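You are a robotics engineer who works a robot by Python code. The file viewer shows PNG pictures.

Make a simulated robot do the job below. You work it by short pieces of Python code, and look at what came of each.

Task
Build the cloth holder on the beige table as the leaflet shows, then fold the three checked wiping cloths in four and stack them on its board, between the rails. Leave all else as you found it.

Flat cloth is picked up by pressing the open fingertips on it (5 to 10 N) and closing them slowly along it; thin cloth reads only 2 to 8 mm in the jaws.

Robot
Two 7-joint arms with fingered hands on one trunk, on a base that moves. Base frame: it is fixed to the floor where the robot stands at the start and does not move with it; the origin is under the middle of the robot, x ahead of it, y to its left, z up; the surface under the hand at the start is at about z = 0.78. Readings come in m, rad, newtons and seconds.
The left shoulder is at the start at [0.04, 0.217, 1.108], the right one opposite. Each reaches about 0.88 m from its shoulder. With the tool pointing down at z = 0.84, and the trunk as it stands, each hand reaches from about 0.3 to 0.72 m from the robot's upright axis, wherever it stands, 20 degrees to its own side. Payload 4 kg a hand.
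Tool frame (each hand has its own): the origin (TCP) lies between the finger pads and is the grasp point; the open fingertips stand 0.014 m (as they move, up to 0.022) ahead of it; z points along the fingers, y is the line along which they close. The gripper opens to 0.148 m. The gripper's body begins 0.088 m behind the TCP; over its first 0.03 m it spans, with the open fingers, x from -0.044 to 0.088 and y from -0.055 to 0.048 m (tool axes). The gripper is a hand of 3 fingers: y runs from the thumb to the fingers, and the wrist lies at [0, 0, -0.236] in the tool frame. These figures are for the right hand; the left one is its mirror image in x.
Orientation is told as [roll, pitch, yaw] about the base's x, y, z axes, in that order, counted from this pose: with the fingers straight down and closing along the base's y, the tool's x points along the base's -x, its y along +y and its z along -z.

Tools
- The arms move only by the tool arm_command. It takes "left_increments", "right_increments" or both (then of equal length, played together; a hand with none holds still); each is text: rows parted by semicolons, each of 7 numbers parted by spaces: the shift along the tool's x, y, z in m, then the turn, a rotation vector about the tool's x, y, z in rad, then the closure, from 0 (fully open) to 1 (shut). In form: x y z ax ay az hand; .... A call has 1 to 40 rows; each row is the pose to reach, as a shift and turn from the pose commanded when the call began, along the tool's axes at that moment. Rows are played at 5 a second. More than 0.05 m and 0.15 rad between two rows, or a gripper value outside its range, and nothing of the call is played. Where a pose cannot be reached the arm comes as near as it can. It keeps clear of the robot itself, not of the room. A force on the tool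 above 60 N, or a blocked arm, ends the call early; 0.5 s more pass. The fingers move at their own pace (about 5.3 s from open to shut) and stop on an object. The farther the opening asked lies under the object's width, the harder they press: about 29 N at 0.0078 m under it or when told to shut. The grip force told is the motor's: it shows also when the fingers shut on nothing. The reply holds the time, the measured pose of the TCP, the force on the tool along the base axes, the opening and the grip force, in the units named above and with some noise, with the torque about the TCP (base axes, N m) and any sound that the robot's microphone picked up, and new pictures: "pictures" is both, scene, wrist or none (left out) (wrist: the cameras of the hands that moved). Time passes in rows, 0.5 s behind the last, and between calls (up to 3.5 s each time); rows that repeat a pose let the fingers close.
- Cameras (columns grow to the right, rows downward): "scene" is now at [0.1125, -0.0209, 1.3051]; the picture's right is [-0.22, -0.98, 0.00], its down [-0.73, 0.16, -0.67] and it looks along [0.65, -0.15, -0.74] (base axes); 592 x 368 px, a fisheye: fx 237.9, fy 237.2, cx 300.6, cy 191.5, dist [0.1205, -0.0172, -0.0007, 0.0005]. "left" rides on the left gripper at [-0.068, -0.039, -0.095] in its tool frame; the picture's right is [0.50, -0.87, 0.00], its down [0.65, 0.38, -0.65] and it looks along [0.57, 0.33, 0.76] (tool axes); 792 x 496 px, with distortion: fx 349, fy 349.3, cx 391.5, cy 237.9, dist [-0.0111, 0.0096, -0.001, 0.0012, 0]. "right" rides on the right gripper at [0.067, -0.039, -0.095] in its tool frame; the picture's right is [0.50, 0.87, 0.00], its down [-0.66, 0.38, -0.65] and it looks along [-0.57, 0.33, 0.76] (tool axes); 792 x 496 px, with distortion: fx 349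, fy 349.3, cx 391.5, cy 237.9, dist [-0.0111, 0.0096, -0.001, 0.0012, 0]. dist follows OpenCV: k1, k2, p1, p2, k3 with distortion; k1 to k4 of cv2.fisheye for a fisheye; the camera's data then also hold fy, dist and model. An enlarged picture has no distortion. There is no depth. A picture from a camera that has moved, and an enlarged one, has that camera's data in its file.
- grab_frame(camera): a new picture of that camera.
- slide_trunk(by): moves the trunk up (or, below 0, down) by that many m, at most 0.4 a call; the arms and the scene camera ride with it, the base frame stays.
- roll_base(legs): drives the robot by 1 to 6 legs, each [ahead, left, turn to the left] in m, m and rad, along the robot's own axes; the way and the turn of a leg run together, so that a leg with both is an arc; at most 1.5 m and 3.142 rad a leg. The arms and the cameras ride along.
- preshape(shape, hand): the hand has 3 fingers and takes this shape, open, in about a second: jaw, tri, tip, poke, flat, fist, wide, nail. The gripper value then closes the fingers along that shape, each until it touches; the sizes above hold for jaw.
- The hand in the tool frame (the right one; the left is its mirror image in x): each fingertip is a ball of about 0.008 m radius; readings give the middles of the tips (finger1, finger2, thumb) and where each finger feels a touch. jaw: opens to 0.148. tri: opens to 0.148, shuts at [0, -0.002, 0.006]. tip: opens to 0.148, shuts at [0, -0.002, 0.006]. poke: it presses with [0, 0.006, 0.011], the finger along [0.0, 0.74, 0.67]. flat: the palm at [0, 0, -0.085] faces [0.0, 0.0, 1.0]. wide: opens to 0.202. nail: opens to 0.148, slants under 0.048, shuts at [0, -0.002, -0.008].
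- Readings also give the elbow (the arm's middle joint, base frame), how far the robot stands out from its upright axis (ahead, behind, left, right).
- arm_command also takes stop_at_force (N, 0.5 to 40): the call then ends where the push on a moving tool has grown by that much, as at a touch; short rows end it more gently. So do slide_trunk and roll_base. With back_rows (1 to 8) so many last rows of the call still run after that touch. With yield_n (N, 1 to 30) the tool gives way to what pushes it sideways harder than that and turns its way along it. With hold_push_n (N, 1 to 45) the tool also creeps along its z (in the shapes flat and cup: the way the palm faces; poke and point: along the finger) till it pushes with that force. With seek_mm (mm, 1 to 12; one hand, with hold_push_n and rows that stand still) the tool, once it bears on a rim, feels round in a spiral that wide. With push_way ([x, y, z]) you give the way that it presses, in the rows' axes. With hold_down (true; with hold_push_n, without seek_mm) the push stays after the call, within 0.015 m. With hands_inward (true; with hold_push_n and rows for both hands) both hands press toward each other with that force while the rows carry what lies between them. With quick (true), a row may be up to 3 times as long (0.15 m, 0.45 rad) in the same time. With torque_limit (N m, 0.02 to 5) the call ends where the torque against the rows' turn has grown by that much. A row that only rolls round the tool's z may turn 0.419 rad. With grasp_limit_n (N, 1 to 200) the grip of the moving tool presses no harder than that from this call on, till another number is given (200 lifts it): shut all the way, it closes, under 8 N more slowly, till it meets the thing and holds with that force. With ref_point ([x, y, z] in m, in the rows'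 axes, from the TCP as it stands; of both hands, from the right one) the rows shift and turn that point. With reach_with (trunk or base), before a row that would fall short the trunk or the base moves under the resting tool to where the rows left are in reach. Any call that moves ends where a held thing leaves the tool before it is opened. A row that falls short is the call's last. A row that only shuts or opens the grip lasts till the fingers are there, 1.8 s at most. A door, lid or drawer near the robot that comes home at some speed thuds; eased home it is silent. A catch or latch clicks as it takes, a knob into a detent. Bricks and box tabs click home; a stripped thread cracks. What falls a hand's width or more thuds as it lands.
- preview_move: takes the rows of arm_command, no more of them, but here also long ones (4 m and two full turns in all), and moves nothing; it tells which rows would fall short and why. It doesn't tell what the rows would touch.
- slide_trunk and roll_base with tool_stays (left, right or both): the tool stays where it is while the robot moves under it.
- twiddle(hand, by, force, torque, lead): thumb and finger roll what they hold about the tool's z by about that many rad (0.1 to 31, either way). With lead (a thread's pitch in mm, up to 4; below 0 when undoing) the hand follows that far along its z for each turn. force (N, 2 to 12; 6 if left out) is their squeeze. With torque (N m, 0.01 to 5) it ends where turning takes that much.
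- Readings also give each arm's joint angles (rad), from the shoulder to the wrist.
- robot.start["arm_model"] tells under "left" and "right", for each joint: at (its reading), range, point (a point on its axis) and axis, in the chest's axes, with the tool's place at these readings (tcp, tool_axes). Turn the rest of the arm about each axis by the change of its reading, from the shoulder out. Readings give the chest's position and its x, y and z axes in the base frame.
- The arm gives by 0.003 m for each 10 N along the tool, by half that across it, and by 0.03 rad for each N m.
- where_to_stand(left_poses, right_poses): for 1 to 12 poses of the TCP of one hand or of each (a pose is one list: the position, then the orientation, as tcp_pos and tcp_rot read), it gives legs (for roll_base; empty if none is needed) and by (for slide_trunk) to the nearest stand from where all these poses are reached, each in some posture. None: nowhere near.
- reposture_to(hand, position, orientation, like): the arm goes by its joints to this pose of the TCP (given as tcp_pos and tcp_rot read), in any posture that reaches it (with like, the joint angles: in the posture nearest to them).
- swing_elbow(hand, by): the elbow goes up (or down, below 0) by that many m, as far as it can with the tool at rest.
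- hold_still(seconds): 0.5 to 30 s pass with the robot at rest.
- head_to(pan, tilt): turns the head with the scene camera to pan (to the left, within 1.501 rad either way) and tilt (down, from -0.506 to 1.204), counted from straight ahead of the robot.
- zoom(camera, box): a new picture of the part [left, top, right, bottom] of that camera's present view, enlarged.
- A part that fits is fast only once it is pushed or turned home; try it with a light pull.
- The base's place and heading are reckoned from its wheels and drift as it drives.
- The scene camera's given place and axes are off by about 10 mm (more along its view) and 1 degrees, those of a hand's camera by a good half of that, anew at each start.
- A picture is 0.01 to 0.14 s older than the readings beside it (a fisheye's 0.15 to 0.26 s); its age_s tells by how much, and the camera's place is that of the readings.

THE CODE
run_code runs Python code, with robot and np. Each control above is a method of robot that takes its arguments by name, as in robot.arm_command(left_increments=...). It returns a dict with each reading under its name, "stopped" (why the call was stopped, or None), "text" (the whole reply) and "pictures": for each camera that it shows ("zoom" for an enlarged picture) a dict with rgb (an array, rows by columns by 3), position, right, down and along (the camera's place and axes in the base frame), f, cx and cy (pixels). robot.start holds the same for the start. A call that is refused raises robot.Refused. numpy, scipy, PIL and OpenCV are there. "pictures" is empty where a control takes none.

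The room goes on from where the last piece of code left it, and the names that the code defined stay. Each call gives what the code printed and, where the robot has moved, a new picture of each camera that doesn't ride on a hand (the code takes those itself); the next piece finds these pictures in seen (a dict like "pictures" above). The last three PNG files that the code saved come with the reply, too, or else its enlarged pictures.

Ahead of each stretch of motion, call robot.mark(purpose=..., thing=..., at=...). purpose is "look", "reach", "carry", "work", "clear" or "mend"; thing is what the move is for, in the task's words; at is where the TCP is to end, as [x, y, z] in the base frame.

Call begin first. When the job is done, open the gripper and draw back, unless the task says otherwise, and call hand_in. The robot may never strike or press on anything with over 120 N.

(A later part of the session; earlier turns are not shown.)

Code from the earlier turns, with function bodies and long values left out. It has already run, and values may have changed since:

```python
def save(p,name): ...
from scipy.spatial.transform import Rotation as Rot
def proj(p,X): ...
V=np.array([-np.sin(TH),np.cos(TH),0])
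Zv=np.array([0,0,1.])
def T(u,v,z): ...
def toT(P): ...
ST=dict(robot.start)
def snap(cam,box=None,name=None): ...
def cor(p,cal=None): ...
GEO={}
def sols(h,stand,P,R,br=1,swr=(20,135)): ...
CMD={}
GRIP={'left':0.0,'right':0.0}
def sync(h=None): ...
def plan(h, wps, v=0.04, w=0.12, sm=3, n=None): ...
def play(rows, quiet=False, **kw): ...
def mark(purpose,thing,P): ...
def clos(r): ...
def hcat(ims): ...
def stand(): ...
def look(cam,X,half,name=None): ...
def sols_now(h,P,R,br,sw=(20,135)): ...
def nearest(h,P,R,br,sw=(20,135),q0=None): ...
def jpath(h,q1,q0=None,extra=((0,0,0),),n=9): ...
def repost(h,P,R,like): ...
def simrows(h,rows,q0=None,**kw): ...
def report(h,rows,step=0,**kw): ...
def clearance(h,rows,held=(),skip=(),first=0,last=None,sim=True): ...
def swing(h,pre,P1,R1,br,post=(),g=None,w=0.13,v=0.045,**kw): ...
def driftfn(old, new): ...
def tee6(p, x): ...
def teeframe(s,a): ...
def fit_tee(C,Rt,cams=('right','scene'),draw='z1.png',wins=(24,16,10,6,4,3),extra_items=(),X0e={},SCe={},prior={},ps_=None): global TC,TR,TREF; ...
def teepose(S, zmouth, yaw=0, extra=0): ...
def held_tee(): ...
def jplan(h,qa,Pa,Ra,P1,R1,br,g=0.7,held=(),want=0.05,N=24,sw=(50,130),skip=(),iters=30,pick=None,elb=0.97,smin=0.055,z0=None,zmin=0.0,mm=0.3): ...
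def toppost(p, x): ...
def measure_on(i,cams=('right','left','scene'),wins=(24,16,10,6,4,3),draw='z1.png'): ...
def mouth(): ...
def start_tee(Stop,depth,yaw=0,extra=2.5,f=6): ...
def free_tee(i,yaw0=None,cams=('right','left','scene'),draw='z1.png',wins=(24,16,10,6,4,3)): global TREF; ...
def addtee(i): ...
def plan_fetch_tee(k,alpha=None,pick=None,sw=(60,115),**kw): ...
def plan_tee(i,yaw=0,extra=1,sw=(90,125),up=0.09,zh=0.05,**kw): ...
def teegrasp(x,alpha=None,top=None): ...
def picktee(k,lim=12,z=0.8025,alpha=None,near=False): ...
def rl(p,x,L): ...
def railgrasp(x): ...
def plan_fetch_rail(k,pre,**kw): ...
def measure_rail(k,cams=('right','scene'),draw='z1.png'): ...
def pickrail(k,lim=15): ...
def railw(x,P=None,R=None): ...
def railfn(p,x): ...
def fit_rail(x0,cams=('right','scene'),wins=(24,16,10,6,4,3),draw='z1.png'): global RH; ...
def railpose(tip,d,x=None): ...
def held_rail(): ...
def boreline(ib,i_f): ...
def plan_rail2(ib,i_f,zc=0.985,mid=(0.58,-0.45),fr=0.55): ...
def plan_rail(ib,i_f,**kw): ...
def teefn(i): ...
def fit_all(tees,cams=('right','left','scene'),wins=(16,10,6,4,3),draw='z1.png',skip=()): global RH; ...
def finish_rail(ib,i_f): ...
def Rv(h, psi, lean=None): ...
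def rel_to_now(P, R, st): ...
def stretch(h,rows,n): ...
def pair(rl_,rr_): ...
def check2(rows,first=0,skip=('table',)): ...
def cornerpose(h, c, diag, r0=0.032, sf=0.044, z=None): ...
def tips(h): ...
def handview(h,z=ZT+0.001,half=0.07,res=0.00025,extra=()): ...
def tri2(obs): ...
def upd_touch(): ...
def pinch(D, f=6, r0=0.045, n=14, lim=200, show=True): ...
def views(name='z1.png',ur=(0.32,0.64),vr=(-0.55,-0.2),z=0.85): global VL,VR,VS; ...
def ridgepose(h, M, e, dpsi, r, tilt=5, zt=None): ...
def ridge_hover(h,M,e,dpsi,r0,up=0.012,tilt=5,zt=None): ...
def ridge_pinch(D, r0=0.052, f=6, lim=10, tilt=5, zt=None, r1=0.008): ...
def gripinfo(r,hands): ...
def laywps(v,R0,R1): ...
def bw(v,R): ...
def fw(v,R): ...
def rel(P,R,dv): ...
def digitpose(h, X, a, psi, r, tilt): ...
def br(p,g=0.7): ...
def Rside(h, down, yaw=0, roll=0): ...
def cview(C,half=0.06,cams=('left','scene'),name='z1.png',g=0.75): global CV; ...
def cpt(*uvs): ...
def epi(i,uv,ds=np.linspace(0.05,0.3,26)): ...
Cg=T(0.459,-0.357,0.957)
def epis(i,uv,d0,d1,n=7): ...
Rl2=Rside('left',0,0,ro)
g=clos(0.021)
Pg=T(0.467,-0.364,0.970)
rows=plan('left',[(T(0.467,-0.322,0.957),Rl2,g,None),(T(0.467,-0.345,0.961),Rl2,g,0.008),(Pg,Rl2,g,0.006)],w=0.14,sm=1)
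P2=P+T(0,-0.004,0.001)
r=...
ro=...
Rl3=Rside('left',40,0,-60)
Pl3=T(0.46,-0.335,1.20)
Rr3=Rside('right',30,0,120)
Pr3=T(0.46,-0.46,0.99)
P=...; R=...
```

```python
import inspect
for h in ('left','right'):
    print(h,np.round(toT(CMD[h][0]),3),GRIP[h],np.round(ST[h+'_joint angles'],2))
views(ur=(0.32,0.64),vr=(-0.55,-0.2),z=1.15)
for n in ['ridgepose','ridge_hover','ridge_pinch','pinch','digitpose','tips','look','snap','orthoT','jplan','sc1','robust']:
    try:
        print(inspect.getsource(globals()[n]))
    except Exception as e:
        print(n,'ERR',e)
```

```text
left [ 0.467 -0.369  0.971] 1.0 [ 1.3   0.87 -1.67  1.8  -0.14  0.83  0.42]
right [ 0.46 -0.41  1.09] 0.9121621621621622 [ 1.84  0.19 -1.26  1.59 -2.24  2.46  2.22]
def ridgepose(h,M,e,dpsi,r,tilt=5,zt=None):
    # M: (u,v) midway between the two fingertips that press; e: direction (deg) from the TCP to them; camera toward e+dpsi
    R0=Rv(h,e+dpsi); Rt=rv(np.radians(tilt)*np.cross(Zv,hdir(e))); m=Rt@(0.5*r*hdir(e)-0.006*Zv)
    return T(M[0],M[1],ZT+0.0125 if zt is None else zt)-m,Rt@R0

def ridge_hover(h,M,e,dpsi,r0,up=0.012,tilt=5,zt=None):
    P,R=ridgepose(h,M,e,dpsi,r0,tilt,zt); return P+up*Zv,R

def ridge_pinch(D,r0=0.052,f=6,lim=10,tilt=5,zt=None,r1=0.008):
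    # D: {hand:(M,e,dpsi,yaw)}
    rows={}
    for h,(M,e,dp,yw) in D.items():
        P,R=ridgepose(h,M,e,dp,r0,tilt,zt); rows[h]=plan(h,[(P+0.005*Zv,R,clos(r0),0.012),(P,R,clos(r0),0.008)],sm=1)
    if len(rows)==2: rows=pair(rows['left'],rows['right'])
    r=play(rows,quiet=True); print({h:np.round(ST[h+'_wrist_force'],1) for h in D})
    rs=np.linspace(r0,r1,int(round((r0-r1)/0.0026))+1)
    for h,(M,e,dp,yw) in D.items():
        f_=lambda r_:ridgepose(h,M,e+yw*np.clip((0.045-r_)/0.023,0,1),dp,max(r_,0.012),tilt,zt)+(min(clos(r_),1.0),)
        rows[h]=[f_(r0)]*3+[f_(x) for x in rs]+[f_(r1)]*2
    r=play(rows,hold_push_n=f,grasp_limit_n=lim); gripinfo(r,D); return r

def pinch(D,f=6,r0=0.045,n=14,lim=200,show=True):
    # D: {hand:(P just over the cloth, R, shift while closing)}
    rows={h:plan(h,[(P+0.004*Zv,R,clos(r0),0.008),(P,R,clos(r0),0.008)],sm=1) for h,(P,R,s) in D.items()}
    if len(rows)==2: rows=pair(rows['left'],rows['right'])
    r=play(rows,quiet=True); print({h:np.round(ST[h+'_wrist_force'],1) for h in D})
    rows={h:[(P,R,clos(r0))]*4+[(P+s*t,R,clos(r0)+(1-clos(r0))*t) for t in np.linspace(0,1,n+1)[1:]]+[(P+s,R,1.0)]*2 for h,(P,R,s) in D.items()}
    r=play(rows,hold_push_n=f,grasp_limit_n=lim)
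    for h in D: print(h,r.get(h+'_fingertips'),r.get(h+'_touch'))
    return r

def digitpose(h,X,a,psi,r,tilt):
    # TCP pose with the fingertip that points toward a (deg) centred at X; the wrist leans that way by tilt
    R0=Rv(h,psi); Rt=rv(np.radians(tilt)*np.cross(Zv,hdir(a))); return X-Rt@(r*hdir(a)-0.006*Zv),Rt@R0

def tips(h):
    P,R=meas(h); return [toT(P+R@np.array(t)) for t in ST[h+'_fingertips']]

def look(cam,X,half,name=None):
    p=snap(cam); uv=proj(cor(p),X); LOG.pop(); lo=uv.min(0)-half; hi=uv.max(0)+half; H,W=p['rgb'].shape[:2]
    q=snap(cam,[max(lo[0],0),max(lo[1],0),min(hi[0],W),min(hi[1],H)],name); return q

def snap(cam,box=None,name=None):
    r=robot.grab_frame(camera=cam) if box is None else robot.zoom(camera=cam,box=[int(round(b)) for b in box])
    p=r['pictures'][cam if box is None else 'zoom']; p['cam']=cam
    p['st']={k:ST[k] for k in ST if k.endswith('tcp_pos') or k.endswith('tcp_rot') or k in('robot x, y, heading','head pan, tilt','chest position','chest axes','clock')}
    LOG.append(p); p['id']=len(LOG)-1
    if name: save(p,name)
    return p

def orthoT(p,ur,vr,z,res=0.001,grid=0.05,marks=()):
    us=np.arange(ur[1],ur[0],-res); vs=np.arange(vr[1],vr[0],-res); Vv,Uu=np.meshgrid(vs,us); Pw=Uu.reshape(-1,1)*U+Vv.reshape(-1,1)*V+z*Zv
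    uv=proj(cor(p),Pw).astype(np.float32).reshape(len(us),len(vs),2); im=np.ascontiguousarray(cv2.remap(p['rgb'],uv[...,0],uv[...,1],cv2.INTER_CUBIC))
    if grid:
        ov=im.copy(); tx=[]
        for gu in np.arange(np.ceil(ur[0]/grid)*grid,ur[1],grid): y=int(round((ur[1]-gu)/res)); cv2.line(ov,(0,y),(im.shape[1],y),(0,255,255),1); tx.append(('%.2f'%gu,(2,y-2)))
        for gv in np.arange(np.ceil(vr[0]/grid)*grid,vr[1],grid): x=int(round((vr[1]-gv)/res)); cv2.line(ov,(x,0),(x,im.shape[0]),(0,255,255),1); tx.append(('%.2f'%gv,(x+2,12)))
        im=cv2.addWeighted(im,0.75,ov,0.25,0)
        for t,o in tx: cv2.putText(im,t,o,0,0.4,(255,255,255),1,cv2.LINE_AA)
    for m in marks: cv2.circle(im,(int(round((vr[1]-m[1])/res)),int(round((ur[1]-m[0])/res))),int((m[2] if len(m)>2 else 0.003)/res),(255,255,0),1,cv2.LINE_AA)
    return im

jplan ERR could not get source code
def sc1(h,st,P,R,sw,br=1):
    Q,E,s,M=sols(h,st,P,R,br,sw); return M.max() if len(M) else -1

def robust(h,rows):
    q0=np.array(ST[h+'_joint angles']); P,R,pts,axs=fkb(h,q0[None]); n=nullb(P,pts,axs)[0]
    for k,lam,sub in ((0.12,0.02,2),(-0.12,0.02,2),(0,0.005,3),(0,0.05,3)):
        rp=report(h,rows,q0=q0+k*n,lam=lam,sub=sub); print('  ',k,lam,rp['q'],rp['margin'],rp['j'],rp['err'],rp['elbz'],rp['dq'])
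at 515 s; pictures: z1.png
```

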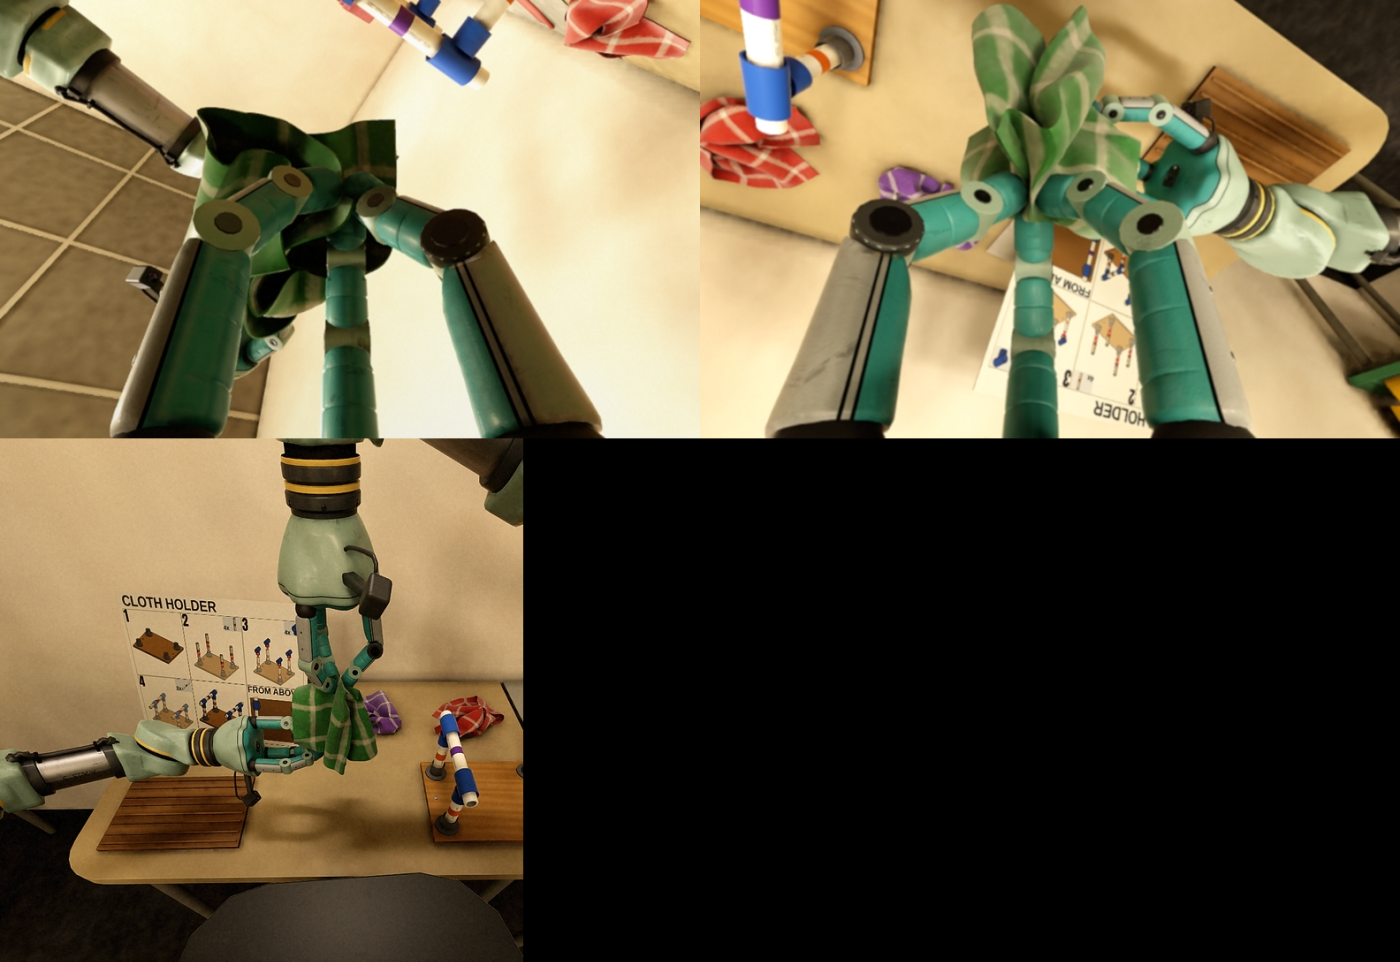

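```python
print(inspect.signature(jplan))
print(np.round(toT(Pr3),3),np.round(toT(Pl3),3))
GRIP['right']=clos(0.0145)
Pr,Rr=CMD['right']
pre=[(Pr,Rr,clos(0.022),0.04,3),(Pr+0.02*Zv-0.03*V,Rr,clos(0.024),0.03)]
try:
    rr_=swing('right',pre,Pr3,Rr3,1,(),clos(0.024),sw=(66,100),want=[1.4,0.93,-1.39,2.07,-1.34,0.83,-0.3])
    report('right',rr_,step=3)
except Exception as e:
    import traceback; traceback.print_exc()
```

```text
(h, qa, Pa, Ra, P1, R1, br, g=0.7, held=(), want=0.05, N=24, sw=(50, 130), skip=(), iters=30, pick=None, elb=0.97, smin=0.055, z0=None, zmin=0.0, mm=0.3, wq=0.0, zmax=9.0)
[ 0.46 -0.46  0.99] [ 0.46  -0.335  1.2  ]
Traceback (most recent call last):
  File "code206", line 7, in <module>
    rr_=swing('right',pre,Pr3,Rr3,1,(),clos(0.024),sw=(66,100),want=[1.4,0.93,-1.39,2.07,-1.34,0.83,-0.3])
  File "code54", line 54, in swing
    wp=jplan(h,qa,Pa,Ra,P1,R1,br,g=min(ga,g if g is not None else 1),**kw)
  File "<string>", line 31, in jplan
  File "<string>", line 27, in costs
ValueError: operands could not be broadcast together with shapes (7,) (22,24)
at 515 s; pictures: none, as the robot has not moved
```

```python
rr_=swing('right',pre,Pr3,Rr3,1,(),clos(0.024),sw=(66,100),elb=1.03)
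print(report('right',rr_,step=3))
Pl,Rl=CMD['left']
n=len(rr_); print(n)
rl_=plan('left',[(Pl,Rl,1.0,0.04,5),(Pl+0.03*V+0.01*Zv,Rl,1.0,0.01),(Pl3,Rl3,1.0,0.012)],sm=3)
print(len(rl_))
rows=pair(rl_,rr_); check2(rows)
```

```text
jplan cost 2.9 end err 0.0058 0.001 clear 0.039 sig 0.093 [ 1.13  0.87 -1.01  2.07 -1.56  1.08 -0.27]
{'n': 30, 'q': array([ 1.13,  0.87, -1.02,  2.09, -1.58,  1.07, -0.25]), 'margin': 0.39, 'j': 6, 'err': 0.0014, 'elbz': 1.03, 'elb': array([ 0.33, -0.9 ,  1.03]), 'dq': 0.12, 'tcpz': 0.99}
0 [ 1.84  0.19 -1.26  1.59 -2.24  2.46  2.22] tcp [ 0.46 -0.41  1.09] el [ 0.42 -0.67  1.23]
3 [ 1.84  0.19 -1.26  1.59 -2.24  2.46  2.22] tcp [ 0.46  -0.411  1.091] el [ 0.42 -0.67  1.23]
6 [ 1.88  0.29 -1.29  1.65 -2.21  2.44  2.06] tcp [ 0.47  -0.446  1.099] el [ 0.42 -0.7   1.24]
9 [ 1.84  0.36 -1.33  1.74 -2.22  2.29  1.78] tcp [ 0.492 -0.461  1.072] el [ 0.42 -0.73  1.23]
12 [ 1.8   0.45 -1.35  1.83 -2.22  2.13  1.49] tcp [ 0.509 -0.476  1.049] el [ 0.41 -0.76  1.21]
15 [ 1.73  0.56 -1.32  1.92 -2.2   1.95  1.2 ] tcp [ 0.522 -0.491  1.033] el [ 0.4  -0.8   1.18]
18 [ 1.63  0.7  -1.26  2.   -2.14  1.75  0.88] tcp [ 0.528 -0.507  1.023] el [ 0.38 -0.84  1.15]
21 [ 1.52  0.83 -1.19  2.06 -2.04  1.52  0.55] tcp [ 0.524 -0.518  1.016] el [ 0.35 -0.88  1.12]
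24 [ 1.36  0.91 -1.11  2.09 -1.86  1.29  0.19] tcp [ 0.504 -0.507  1.005] el [ 0.33 -0.9   1.09]
27 [ 1.17  0.89 -1.03  2.09 -1.62  1.1  -0.17] tcp [ 0.468 -0.469  0.992] el [ 0.33 -0.9   1.04]
29 [ 1.13  0.87 -1.02  2.09 -1.58  1.07 -0.25] tcp [ 0.46 -0.46  0.99] el [ 0.33 -0.9   1.03]
{'n': 30, 'q': array([ 1.13,  0.87, -1.02,  2.09, -1.58,  1.07, -0.25]), 'margin': 0.39, 'j': 6, 'err': 0.0014, 'elbz': 1.03, 'elb': array([ 0.33, -0.9 ,  1.03]), 'dq': 0.12, 'tcpz': 0.99}
30
30
hands (0.079, 2, 'dip', 'tip')
left {'n': 30, 'q': array([ 2.39,  0.73, -2.06,  1.69, -0.63,  1.23,  1.28]), 'margin': 0.51, 'j': 3, 'err': 0.0006, 'elbz': 1.05, 'elb': array([0.24, 0.02, 1.32]), 'dq': 0.07, 'tcpz': 0.971}
     {}
right {'n': 30, 'q': array([ 1.13,  0.87, -1.02,  2.09, -1.58,  1.07, -0.25]), 'margin': 0.39, 'j': 6, 'err': 0.0014, 'elbz': 1.03, 'elb': array([ 0.33, -0.9 ,  1.03]), 'dq': 0.12, 'tcpz': 0.99}
     {'railL': (0.059, 25, 'pip')}
every row is in reach
left fingertips at the last pose, as now bent (base frame): [[0.512, -0.232, 1.196], [0.527, -0.234, 1.2], [0.525, -0.228, 1.192]]
right fingertips at the last pose, as now bent (base frame): [[0.556, -0.345, 0.98], [0.542, -0.345, 0.989], [0.555, -0.336, 0.996]]
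at 515 s; pictures: scene
```

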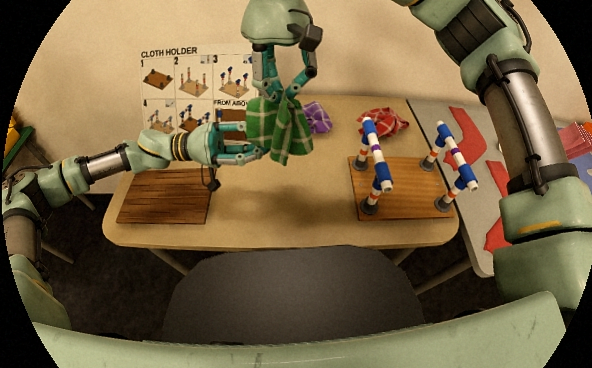

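```python
mark('work','green wiping cloth: hang it from one corner',Pl3)
r=play(rows); print(r['stopped']); gripinfo(r,['left','right'])
views(ur=(0.36,0.60),vr=(-0.55,-0.2),z=1.2)
```

```text
left t=522.8 uvz [ 0.4585 -0.3358  1.2004] F [ 1.6 -1.7  0.6] w 0.0 gf 10.1 q [ 2.41  0.73 -2.08  1.7  -0.61  1.22  1.28] stopped: None
right t=522.8 uvz [ 0.4602 -0.4602  0.9896] F [-0.7  3.6 -0.4] w 0.0307 gf 0.0 q [ 1.14  0.87 -1.03  2.08 -1.57  1.05 -0.25] stopped: None
None
left [[-0.0098, 0.006, 0.0076], [0.0052, 0.0045, 0.008], [0.0003, -0.0038, 0.0074]] gaps f1-f2 0.0151 f1-th 0.0141 f2-th 0.0097 None
right [[0.0203, 0.0123, 0.0067], [-0.0209, 0.0123, 0.0058], [0.0001, -0.0235, 0.0062]] gaps f1-f2 0.0412 f1-th 0.0411 f2-th 0.0415 None
at 524 s; pictures: scene, z1.png
```

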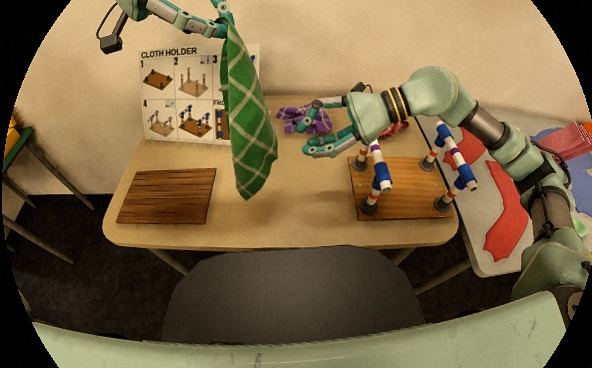

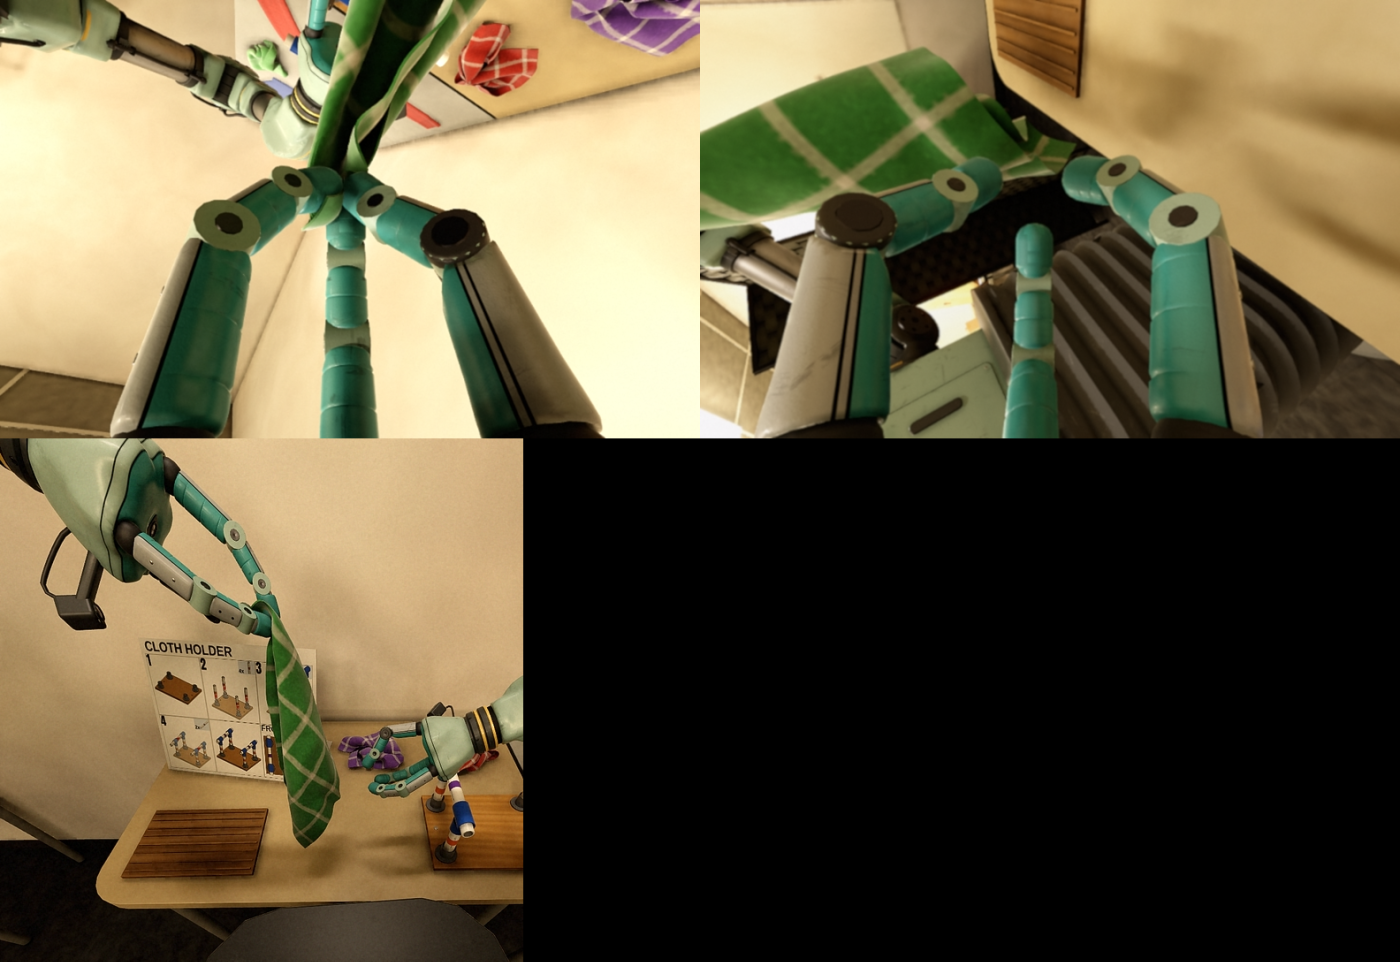

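```python
cview(T(0.47,-0.37,0.93),half=0.10,cams=('right','scene'))
```

```text
[792, 592]
at 526 s; pictures: z1.png
```

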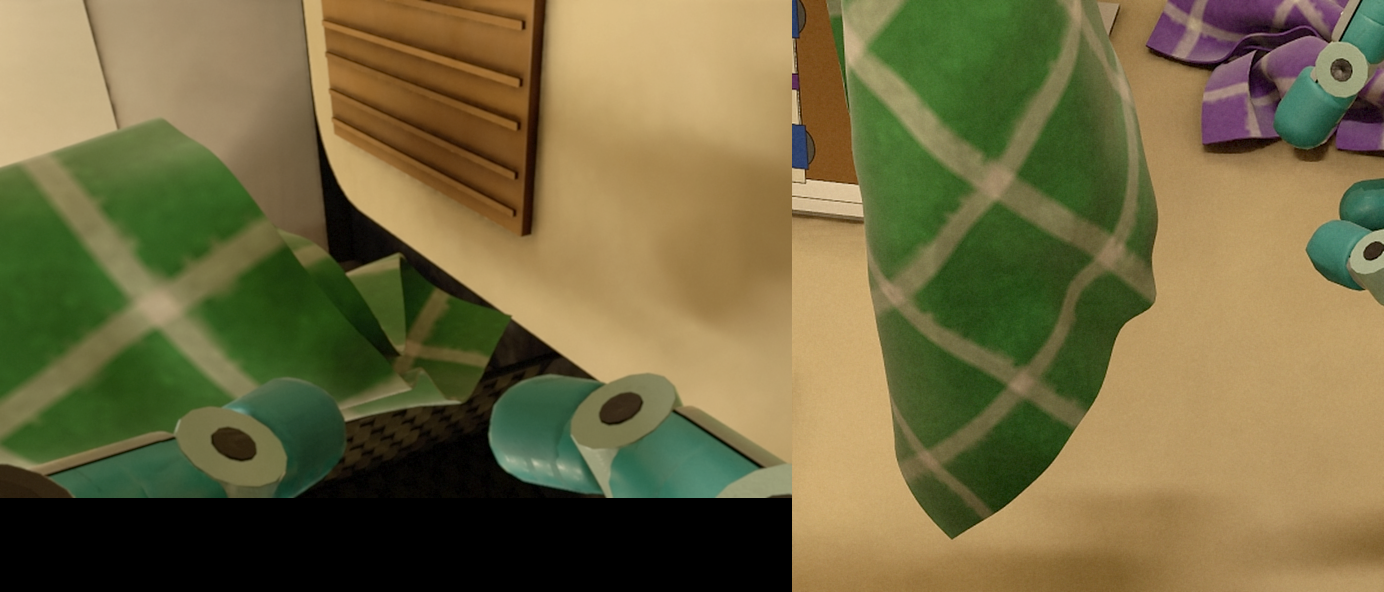

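```python
pL=snap('left'); pS=look('scene',[T(0.46,-0.335,1.21),T(0.46,-0.335,0.83),T(0.46,-0.28,1.0),T(0.46,-0.42,1.0)],5)
CV=[pL,pS]; save(hcat([br(pL,0.7),br(pS,0.7)]),'z1.png'); print(pL['rgb'].shape,pS['rgb'].shape)
print(np.round(toT(pL['position']),3),np.round(toT(pL['along']),2),np.round(toT(pL['down']),2))
for z in (1.15,1.1,1.05,1.0,0.95): print(z,np.round(proj(cor(pL),np.array([T(0.46,-0.34,z),T(0.5,-0.34,z),T(0.46,-0.30,z)]))))
print([np.round(t,3) for t in tips('left')])
```

```text
(496, 792, 3) (592, 592, 3)
[ 0.42  -0.22   1.209] [ 0.33 -0.94 -0.05] [0.38 0.08 0.92]
1.15 [[442. 119.]
 [516. 165.]
 [507.  87.]]
1.1 [[489.   7.]
 [558.  62.]
 [571. -66.]]
1.05 [[ 535. -102.]
 [ 599.  -38.]
 [ 636. -221.]]
1.0 [[ 582. -213.]
 [ 641. -138.]
 [ 713. -397.]]
0.95 [[ 633. -333.]
 [ 686. -242.]
 [ 814. -626.]]
[array([ 0.447, -0.342,  1.196]), array([ 0.461, -0.346,  1.2  ]), array([ 0.461, -0.339,  1.193])]
at 526 s; pictures: z1.png
```

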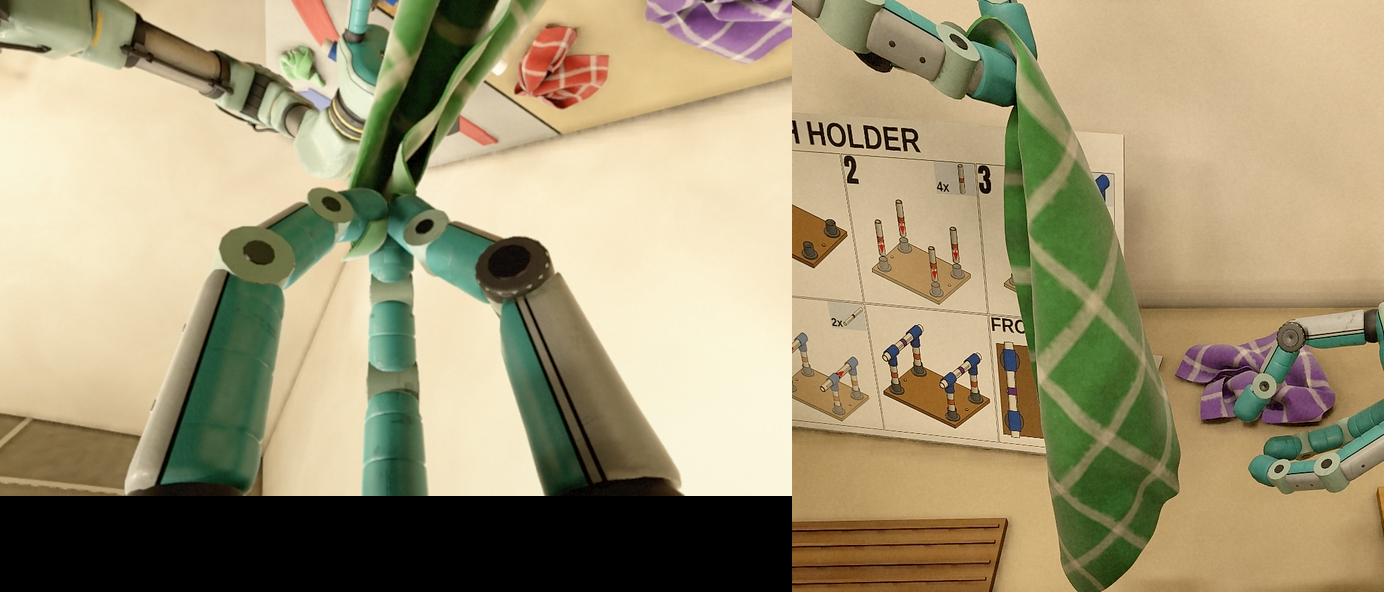

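```python
print(GEO['left']['lo'],GEO['left']['hi'])
for down,psi,z in ((90,120,1.17),(90,150,1.17),(90,180,1.17),(80,150,1.17),(75,150,1.17),(75,170,1.17),(70,180,1.17)):
    R=Rv('left',psi,(0,90-down)); P=T(0.46,-0.335,z)
    rl_=plan('left',[(P,R,1.0)],v=0.02,w=0.1)
    print(down,psi,report('left',rl_))
print(np.round(Rot.from_matrix(Rv('left',120,(0,50)).T@Rl3).magnitude(),3))
```

```text
[-1.1519 -0.4014 -2.5656  0.0349 -2.8623 -2.8623 -3.002 ] [2.9671 2.5656 2.5656 2.5133 2.8623 2.8623 3.002 ]
90 120 {'n': 12, 'q': array([ 2.63,  0.19, -2.32,  1.51, -1.01,  1.68,  1.28]), 'margin': 0.25, 'j': 3, 'err': 0.001, 'elbz': 1.329, 'elb': array([ 0.24, -0.16,  1.43]), 'dq': 0.06, 'tcpz': 1.17}
90 150 {'n': 14, 'q': array([ 2.68,  0.13, -2.43,  1.51, -0.89,  1.63,  1.74]), 'margin': 0.14, 'j': 3, 'err': 0.0009, 'elbz': 1.329, 'elb': array([ 0.22, -0.18,  1.44]), 'dq': 0.06, 'tcpz': 1.17}
90 180 {'n': 17, 'q': array([ 2.73,  0.07, -2.55,  1.51, -0.76,  1.58,  2.18]), 'margin': 0.02, 'j': 3, 'err': 0.0009, 'elbz': 1.329, 'elb': array([ 0.21, -0.2 ,  1.45]), 'dq': 0.09, 'tcpz': 1.17}
80 150 {'n': 12, 'q': array([ 2.66,  0.26, -2.39,  1.56, -0.82,  1.52,  1.76]), 'margin': 0.17, 'j': 3, 'err': 0.0009, 'elbz': 1.329, 'elb': array([ 0.23, -0.13,  1.43]), 'dq': 0.07, 'tcpz': 1.17}
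75 150 {'n': 11, 'q': array([ 2.64,  0.32, -2.38,  1.59, -0.78,  1.47,  1.77]), 'margin': 0.19, 'j': 3, 'err': 0.001, 'elbz': 1.329, 'elb': array([ 0.23, -0.11,  1.42]), 'dq': 0.08, 'tcpz': 1.17}
75 170 {'n': 14, 'q': array([ 2.68,  0.27, -2.46,  1.59, -0.69,  1.44,  2.06]), 'margin': 0.11, 'j': 3, 'err': 0.0009, 'elbz': 1.329, 'elb': array([ 0.22, -0.13,  1.43]), 'dq': 0.09, 'tcpz': 1.17}
70 180 {'n': 15, 'q': array([ 2.68,  0.31, -2.48,  1.61, -0.6 ,  1.38,  2.2 ]), 'margin': 0.08, 'j': 3, 'err': 0.0009, 'elbz': 1.329, 'elb': array([ 0.21, -0.11,  1.43]), 'dq': 0.1, 'tcpz': 1.17}
0.0
at 526 s; pictures: none, as the robot has not moved
```

```python
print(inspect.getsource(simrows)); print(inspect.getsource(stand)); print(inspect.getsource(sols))
for dz in (0,0.08,0.15):
  for psi in (120,165,200):
    Q,EL,s,M=sols_now('left',T(0.46,-0.335,1.15-dz),Rv('left',psi,(0,10)),1,sw=(20,175))
    print(dz,psi,[(int(a),round(float(m),2)) for a,m in list(zip(s,M))[::max(1,len(s)//8)]])
print(cpt) 
CV=[snap('right'),pS]
```

```text
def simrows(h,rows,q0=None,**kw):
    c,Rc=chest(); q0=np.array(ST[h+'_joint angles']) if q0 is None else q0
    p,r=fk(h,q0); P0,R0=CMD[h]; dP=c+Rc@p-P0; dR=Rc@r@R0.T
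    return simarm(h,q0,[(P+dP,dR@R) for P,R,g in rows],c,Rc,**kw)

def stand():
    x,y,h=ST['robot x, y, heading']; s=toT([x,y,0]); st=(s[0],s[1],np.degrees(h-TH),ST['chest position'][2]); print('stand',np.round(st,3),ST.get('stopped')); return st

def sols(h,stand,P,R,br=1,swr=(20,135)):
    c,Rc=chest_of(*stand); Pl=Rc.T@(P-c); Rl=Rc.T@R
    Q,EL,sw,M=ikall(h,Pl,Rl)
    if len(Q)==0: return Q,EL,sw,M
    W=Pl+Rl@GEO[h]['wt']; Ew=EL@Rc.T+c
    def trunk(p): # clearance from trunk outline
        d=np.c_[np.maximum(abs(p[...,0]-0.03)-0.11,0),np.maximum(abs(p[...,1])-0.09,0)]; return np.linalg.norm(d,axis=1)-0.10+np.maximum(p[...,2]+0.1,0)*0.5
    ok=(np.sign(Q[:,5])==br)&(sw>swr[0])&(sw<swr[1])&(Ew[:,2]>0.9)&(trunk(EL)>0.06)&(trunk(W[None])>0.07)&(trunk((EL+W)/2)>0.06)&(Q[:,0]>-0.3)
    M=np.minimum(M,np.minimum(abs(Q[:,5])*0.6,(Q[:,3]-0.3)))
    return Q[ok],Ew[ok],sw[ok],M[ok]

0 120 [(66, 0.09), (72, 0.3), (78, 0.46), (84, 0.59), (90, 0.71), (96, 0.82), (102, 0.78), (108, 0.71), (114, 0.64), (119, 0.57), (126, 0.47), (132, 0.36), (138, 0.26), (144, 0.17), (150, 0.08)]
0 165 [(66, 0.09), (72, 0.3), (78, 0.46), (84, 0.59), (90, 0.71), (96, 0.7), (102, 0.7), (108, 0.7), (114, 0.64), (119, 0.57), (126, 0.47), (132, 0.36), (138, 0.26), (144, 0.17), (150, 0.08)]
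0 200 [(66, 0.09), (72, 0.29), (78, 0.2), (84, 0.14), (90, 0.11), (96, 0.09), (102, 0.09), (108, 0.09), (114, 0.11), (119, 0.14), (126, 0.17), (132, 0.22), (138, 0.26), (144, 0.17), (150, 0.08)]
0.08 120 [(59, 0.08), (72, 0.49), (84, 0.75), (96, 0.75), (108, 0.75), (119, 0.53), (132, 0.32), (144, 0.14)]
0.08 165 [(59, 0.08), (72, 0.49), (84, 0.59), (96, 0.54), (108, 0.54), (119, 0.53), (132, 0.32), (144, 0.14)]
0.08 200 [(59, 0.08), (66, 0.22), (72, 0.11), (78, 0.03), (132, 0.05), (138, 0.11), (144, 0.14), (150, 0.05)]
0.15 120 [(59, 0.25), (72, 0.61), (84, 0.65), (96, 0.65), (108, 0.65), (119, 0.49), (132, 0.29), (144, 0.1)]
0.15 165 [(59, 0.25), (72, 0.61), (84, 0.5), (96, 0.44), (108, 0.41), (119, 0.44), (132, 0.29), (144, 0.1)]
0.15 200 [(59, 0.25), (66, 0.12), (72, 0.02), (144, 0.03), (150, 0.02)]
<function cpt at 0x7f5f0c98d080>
at 526 s; pictures: none, as the robot has not moved
```

```python
P4=T(0.46,-0.335,1.16); R4=Rv('left',165,(0,8))
nr=nearest('left',P4,R4,1,sw=(92,100)); print(nr)
q1=nr[0] if isinstance(nr,tuple) else nr
print(jpath('left',q1))
```

```text
(array([ 2.1269,  0.4352, -1.5283,  1.5579, -1.7249,  2.1194,  2.2562]), np.float64(96.00000000000001), np.float64(0.742964187293023))
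0.00 [ 0.453 -0.335  1.202] wr [ 0.45 -0.15  1.35] el [0.23 0.02 1.33]
0.12 [ 0.446 -0.338  1.19 ] wr [ 0.46 -0.18  1.36] el [0.25 0.01 1.33]
0.25 [ 0.441 -0.338  1.18 ] wr [ 0.46 -0.2   1.37] el [ 0.26 -0.    1.33]
0.38 [ 0.44  -0.337  1.171] wr [ 0.46 -0.22  1.37] el [ 0.27 -0.02  1.33]
0.50 [ 0.441 -0.335  1.165] wr [ 0.46 -0.23  1.38] el [ 0.28 -0.03  1.32]
0.62 [ 0.445 -0.334  1.161] wr [ 0.46 -0.25  1.38] el [ 0.29 -0.04  1.32]
0.75 [ 0.449 -0.333  1.159] wr [ 0.46 -0.27  1.39] el [ 0.31 -0.05  1.32]
0.88 [ 0.455 -0.333  1.159] wr [ 0.46 -0.29  1.39] el [ 0.32 -0.06  1.31]
1.00 [ 0.46  -0.335  1.16 ] wr [ 0.46 -0.3   1.39] el [ 0.33 -0.07  1.31]
None
at 526 s; pictures: none, as the robot has not moved
```

```python
mark('work','green wiping cloth: turn its side corners to the right hand',P4)
r=repost('left',P4,R4,q1); gripinfo(r,['left'])
views(ur=(0.40,0.52),vr=(-0.47,-0.25),z=1.17)
```

```text
off 0.0005 0.0025
left t=528.8 uvz [ 0.4601 -0.3355  1.16  ] F [-0.3 -0.  -0.3] w 0.0 gf 10.7 q [ 2.14  0.44 -1.53  1.58 -1.71  2.11  2.27] stopped: None
left [[-0.0098, 0.006, 0.0076], [0.0052, 0.0045, 0.008], [0.0003, -0.0038, 0.0074]] gaps f1-f2 0.0151 f1-th 0.0141 f2-th 0.0097 None
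at 530 s; pictures: scene, z1.png
```

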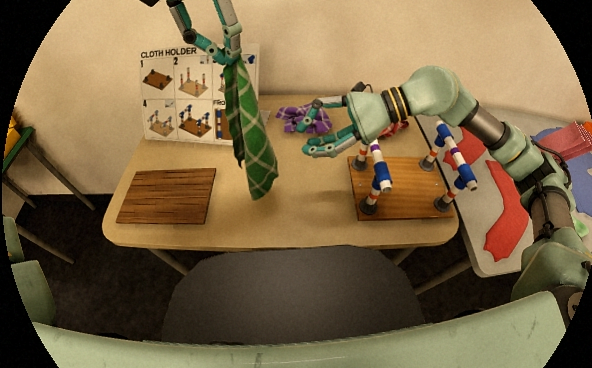

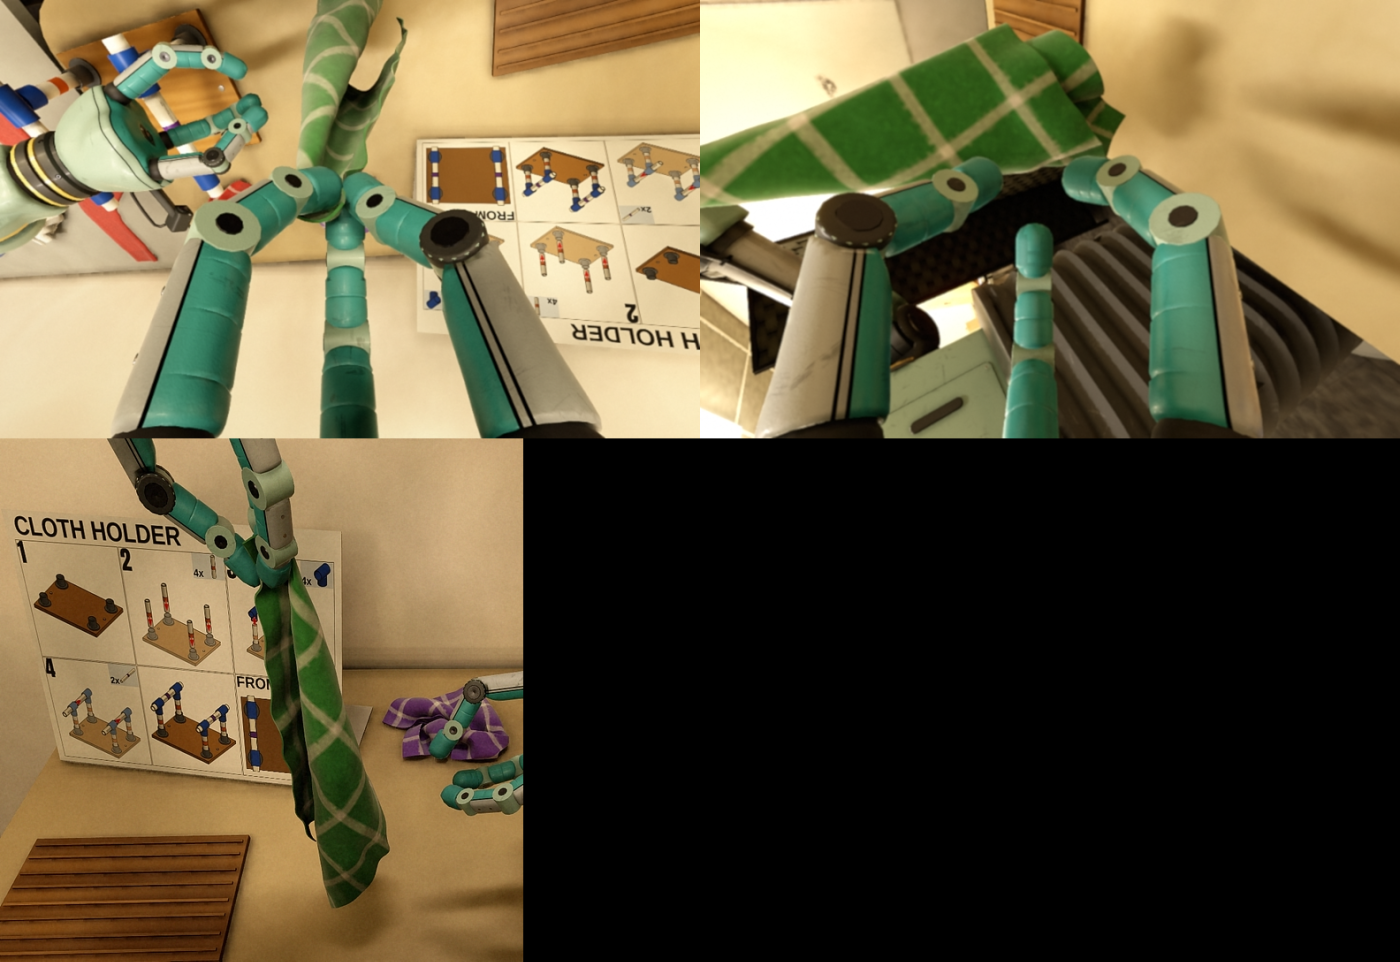

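```python
cview(T(0.45,-0.33,0.90),half=0.085,cams=('left','scene'),g=0.65)
```

```text
[792, 592]
at 534 s; pictures: z1.png
```

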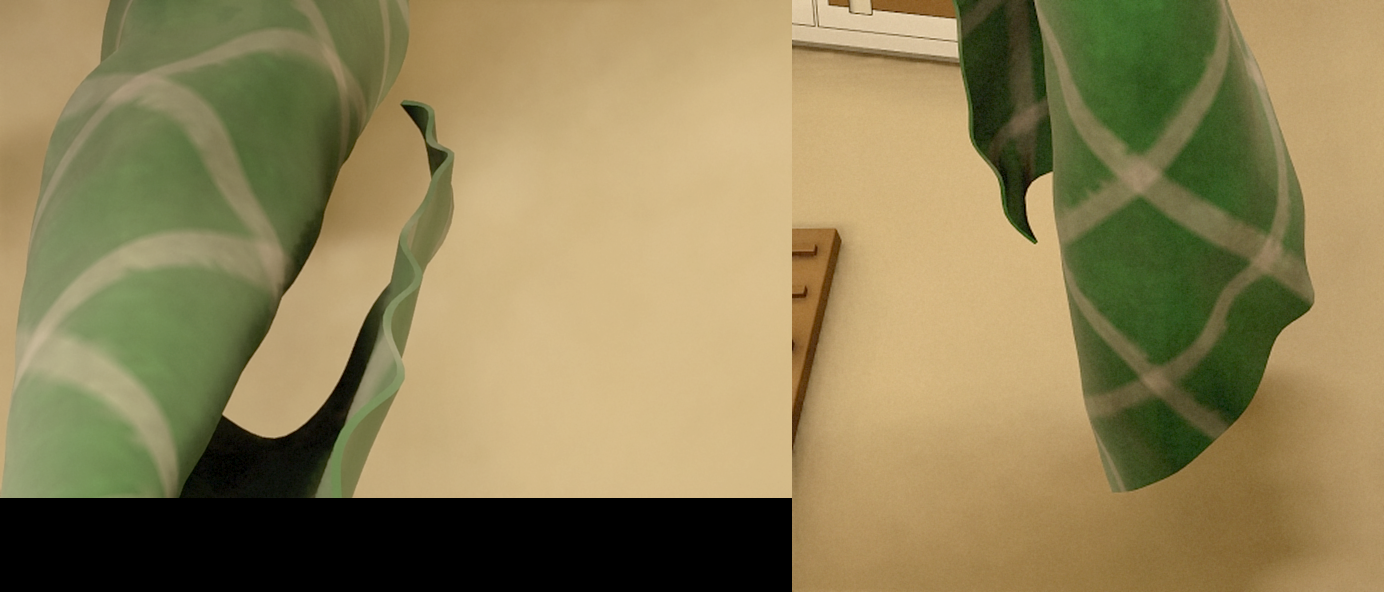

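```python
print(cpt((403,103),(1036,242)))
for uv in ((440,148),(453,153),(402,240),(415,285),(387,325),(402,378),(275,438),(360,335)): epis(0,uv,0.22,0.38,5)
epis(1,(1115,491),0.5,0.65,4)
epis(1,(1312,300),0.48,0.6,4)
```

```text
(array([ 0.442 , -0.3207,  0.9254]), array([0., 0.]))
(440, 148)
      [871 -42] [ 0.426 -0.31   1.04 ]
      [930  61] [ 0.434 -0.312  1.001]
      [979 147] [ 0.443 -0.313  0.962]
      [1021  220] [ 0.452 -0.315  0.923]
      [1057  283] [ 0.461 -0.316  0.884]
(453, 153)
      [865 -45] [ 0.427 -0.309  1.04 ]
      [923  57] [ 0.435 -0.31   1.001]
      [971 143] [ 0.444 -0.311  0.962]
      [1013  216] [ 0.453 -0.312  0.923]
      [1048  279] [ 0.462 -0.313  0.884]
(402, 240)
      [905 -80] [ 0.435 -0.317  1.043]
      [966  19] [ 0.445 -0.319  1.004]
      [1016  102] [ 0.456 -0.322  0.966]
      [1059  172] [ 0.466 -0.325  0.927]
      [1097  233] [ 0.477 -0.327  0.889]
(415, 285)
      [ 903 -102] [ 0.44  -0.316  1.044]
      [963  -5] [ 0.452 -0.318  1.006]
      [1014   76] [ 0.463 -0.321  0.968]
      [1056  144] [ 0.475 -0.323  0.93 ]
      [1093  203] [ 0.486 -0.325  0.891]
(387, 325)
      [ 924 -119] [ 0.444 -0.32   1.046]
      [986 -24] [ 0.457 -0.323  1.008]
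      [1038   55] [ 0.469 -0.327  0.97 ]
      [1081  123] [ 0.481 -0.33   0.932]
      [1119  181] [ 0.493 -0.333  0.894]
(402, 378)
      [ 922 -147] [ 0.451 -0.319  1.048]
      [983 -55] [ 0.465 -0.322  1.01 ]
      [1034   23] [ 0.478 -0.325  0.973]
      [1078   88] [ 0.491 -0.328  0.935]
      [1115  144] [ 0.505 -0.331  0.898]
(275, 438)
      [1005 -171] [ 0.455 -0.338  1.052]
      [1072  -80] [ 0.469 -0.344  1.015]
      [1129   -4] [ 0.483 -0.351  0.978]
      [1177   60] [ 0.497 -0.357  0.941]
      [1218  115] [ 0.511 -0.363  0.904]
(360, 335)
      [ 941 -122] [ 0.445 -0.324  1.046]
      [1004  -27] [ 0.457 -0.328  1.008]
      [1057   52] [ 0.469 -0.332  0.971]
      [1102  119] [ 0.482 -0.336  0.933]
      [1140  177] [ 0.494 -0.34   0.895]
(1115, 491)
      [ 266 -223] [ 0.388 -0.341  0.882]
      [ 348 -106] [ 0.414 -0.331  0.84 ]
      [410 -17] [ 0.44  -0.322  0.799]
      [460  54] [ 0.466 -0.312  0.757]
(1312, 300)
      [18 96] [ 0.424 -0.398  0.922]
      [ 95 180] [ 0.449 -0.394  0.891]
      [157 248] [ 0.473 -0.391  0.859]
      [207 303] [ 0.498 -0.388  0.828]
at 534 s; pictures: none, as the robot has not moved
```

```python
wl=[(T(0.46,-0.335,1.16+0.03*t),Rv('left',165-245*t,(0,8*(1-t))),1.0) for t in np.linspace(0,1,8)[1:]]
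rl_=plan('left',wl,v=0.02,w=0.135,sm=4)
Pr4=T(0.455,-0.44,1.005); Rr4=Rside('right',25,0,60)
rr_=plan('right',[(Pr4,Rr4,clos(0.022))],v=0.01,w=0.05,sm=3)
rows=pair(rl_,rr_); ok=check2(rows); report('left',rows['left'],step=5)
```

```text
hands (0.136, 10, 'dip', 'pip')
left {'n': 36, 'q': array([ 2.33,  0.33, -1.75,  1.45, -1.63,  2.16, -2.15]), 'margin': 0.64, 'j': 1, 'err': 0.0013, 'elbz': 1.308, 'elb': array([ 0.3 , -0.11,  1.36]), 'dq': 0.14, 'tcpz': 1.16}
     {}
right {'n': 36, 'q': array([ 1.11,  0.84, -1.  ,  2.11, -1.56,  0.98, -1.25]), 'margin': 0.4, 'j': 4, 'err': 0.0003, 'elbz': 1.02, 'elb': array([ 0.33, -0.89,  1.02]), 'dq': 0.03, 'tcpz': 0.99}
     {'railR': (0.056, 33, 'arm0.0'), 'tee1': (0.058, 32, 'arm0.3')}
every row is in reach
left fingertips at the last pose, as now bent (base frame): [[0.535, -0.225, 1.183], [0.522, -0.217, 1.182], [0.521, -0.227, 1.183]]
right fingertips at the last pose, as now bent (base frame): [[0.564, -0.317, 1.002], [0.531, -0.333, 0.983], [0.528, -0.316, 1.02]]
0 [ 2.14  0.44 -1.53  1.58 -1.71  2.11  2.27] tcp [ 0.46  -0.335  1.16 ] el [ 0.32 -0.07  1.31]
5 [ 2.17  0.43 -1.56  1.56 -1.69  2.11  1.72] tcp [ 0.46  -0.335  1.164] el [ 0.32 -0.08  1.32]
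10 [ 2.2   0.42 -1.6   1.54 -1.67  2.11  1.04] tcp [ 0.46  -0.335  1.168] el [ 0.32 -0.08  1.33]
15 [ 2.23  0.4  -1.64  1.52 -1.66  2.12  0.35] tcp [ 0.46  -0.335  1.173] el [ 0.31 -0.09  1.33]
20 [ 2.26  0.38 -1.67  1.5  -1.65  2.13 -0.34] tcp [ 0.46  -0.335  1.178] el [ 0.31 -0.09  1.34]
25 [ 2.29  0.36 -1.7   1.48 -1.64  2.14 -1.04] tcp [ 0.46  -0.335  1.182] el [ 0.3  -0.1   1.35]
30 [ 2.31  0.34 -1.73  1.46 -1.63  2.15 -1.73] tcp [ 0.46  -0.335  1.187] el [ 0.3  -0.11  1.36]
35 [ 2.33  0.33 -1.75  1.45 -1.63  2.16 -2.15] tcp [ 0.46  -0.335  1.19 ] el [ 0.3  -0.11  1.36]
35 [ 2.33  0.33 -1.75  1.45 -1.63  2.16 -2.15] tcp [ 0.46  -0.335  1.19 ] el [ 0.3  -0.11  1.36]
at 534 s; pictures: scene
```

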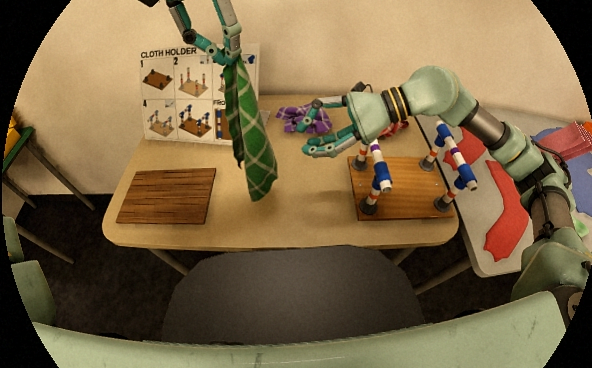

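```python
Pr4=T(0.455,-0.45,1.015); Rr4=Rside('right',33,0,60)
rr_=plan('right',[(Pr4,Rr4,clos(0.022))],v=0.01,w=0.05,sm=3)
rows=pair(rl_,rr_); ok=check2(rows)
if ok:
    mark('work','green wiping cloth: turn its side corner to the right hand',wl[-1][0])
    r=play(rows); gripinfo(r,['left'])
    cview(T(0.46,-0.36,0.96),half=0.075,cams=('right','scene'),g=0.7)
```

```text
hands (0.125, 34, 'cam', 'cam')
left {'n': 36, 'q': array([ 2.33,  0.33, -1.75,  1.45, -1.63,  2.16, -2.15]), 'margin': 0.64, 'j': 1, 'err': 0.0013, 'elbz': 1.308, 'elb': array([ 0.3 , -0.11,  1.36]), 'dq': 0.14, 'tcpz': 1.16}
     {}
right {'n': 36, 'q': array([ 1.25,  0.84, -1.06,  2.11, -1.62,  1.12, -1.18]), 'margin': 0.41, 'j': 4, 'err': 0.0003, 'elbz': 1.031, 'elb': array([ 0.34, -0.89,  1.05]), 'dq': 0.03, 'tcpz': 0.99}
     {}
every row is in reach
left fingertips at the last pose, as now bent (base frame): [[0.535, -0.225, 1.183], [0.522, -0.217, 1.182], [0.521, -0.227, 1.183]]
right fingertips at the last pose, as now bent (base frame): [[0.566, -0.327, 1.011], [0.534, -0.346, 0.994], [0.529, -0.324, 1.028]]
left t=541.6 uvz [ 0.4594 -0.3354  1.1904] F [-0.2  0.3 -0.5] w 0.0 gf 9.6 q [ 2.33  0.33 -1.76  1.45 -1.62  2.15 -2.15] stopped: None
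right t=541.6 uvz [ 0.4552 -0.4505  1.0149] F [-0.3  3.5 -0.5] w 0.0284 gf 0.0 q [ 1.25  0.84 -1.05  2.11 -1.62  1.13 -1.18] stopped: None
left [[-0.0098, 0.006, 0.0076], [0.0052, 0.0045, 0.008], [0.0003, -0.0038, 0.0074]] gaps f1-f2 0.0151 f1-th 0.0141 f2-th 0.0097 None
[792, 592]
at 542 s; pictures: scene, z1.png
```

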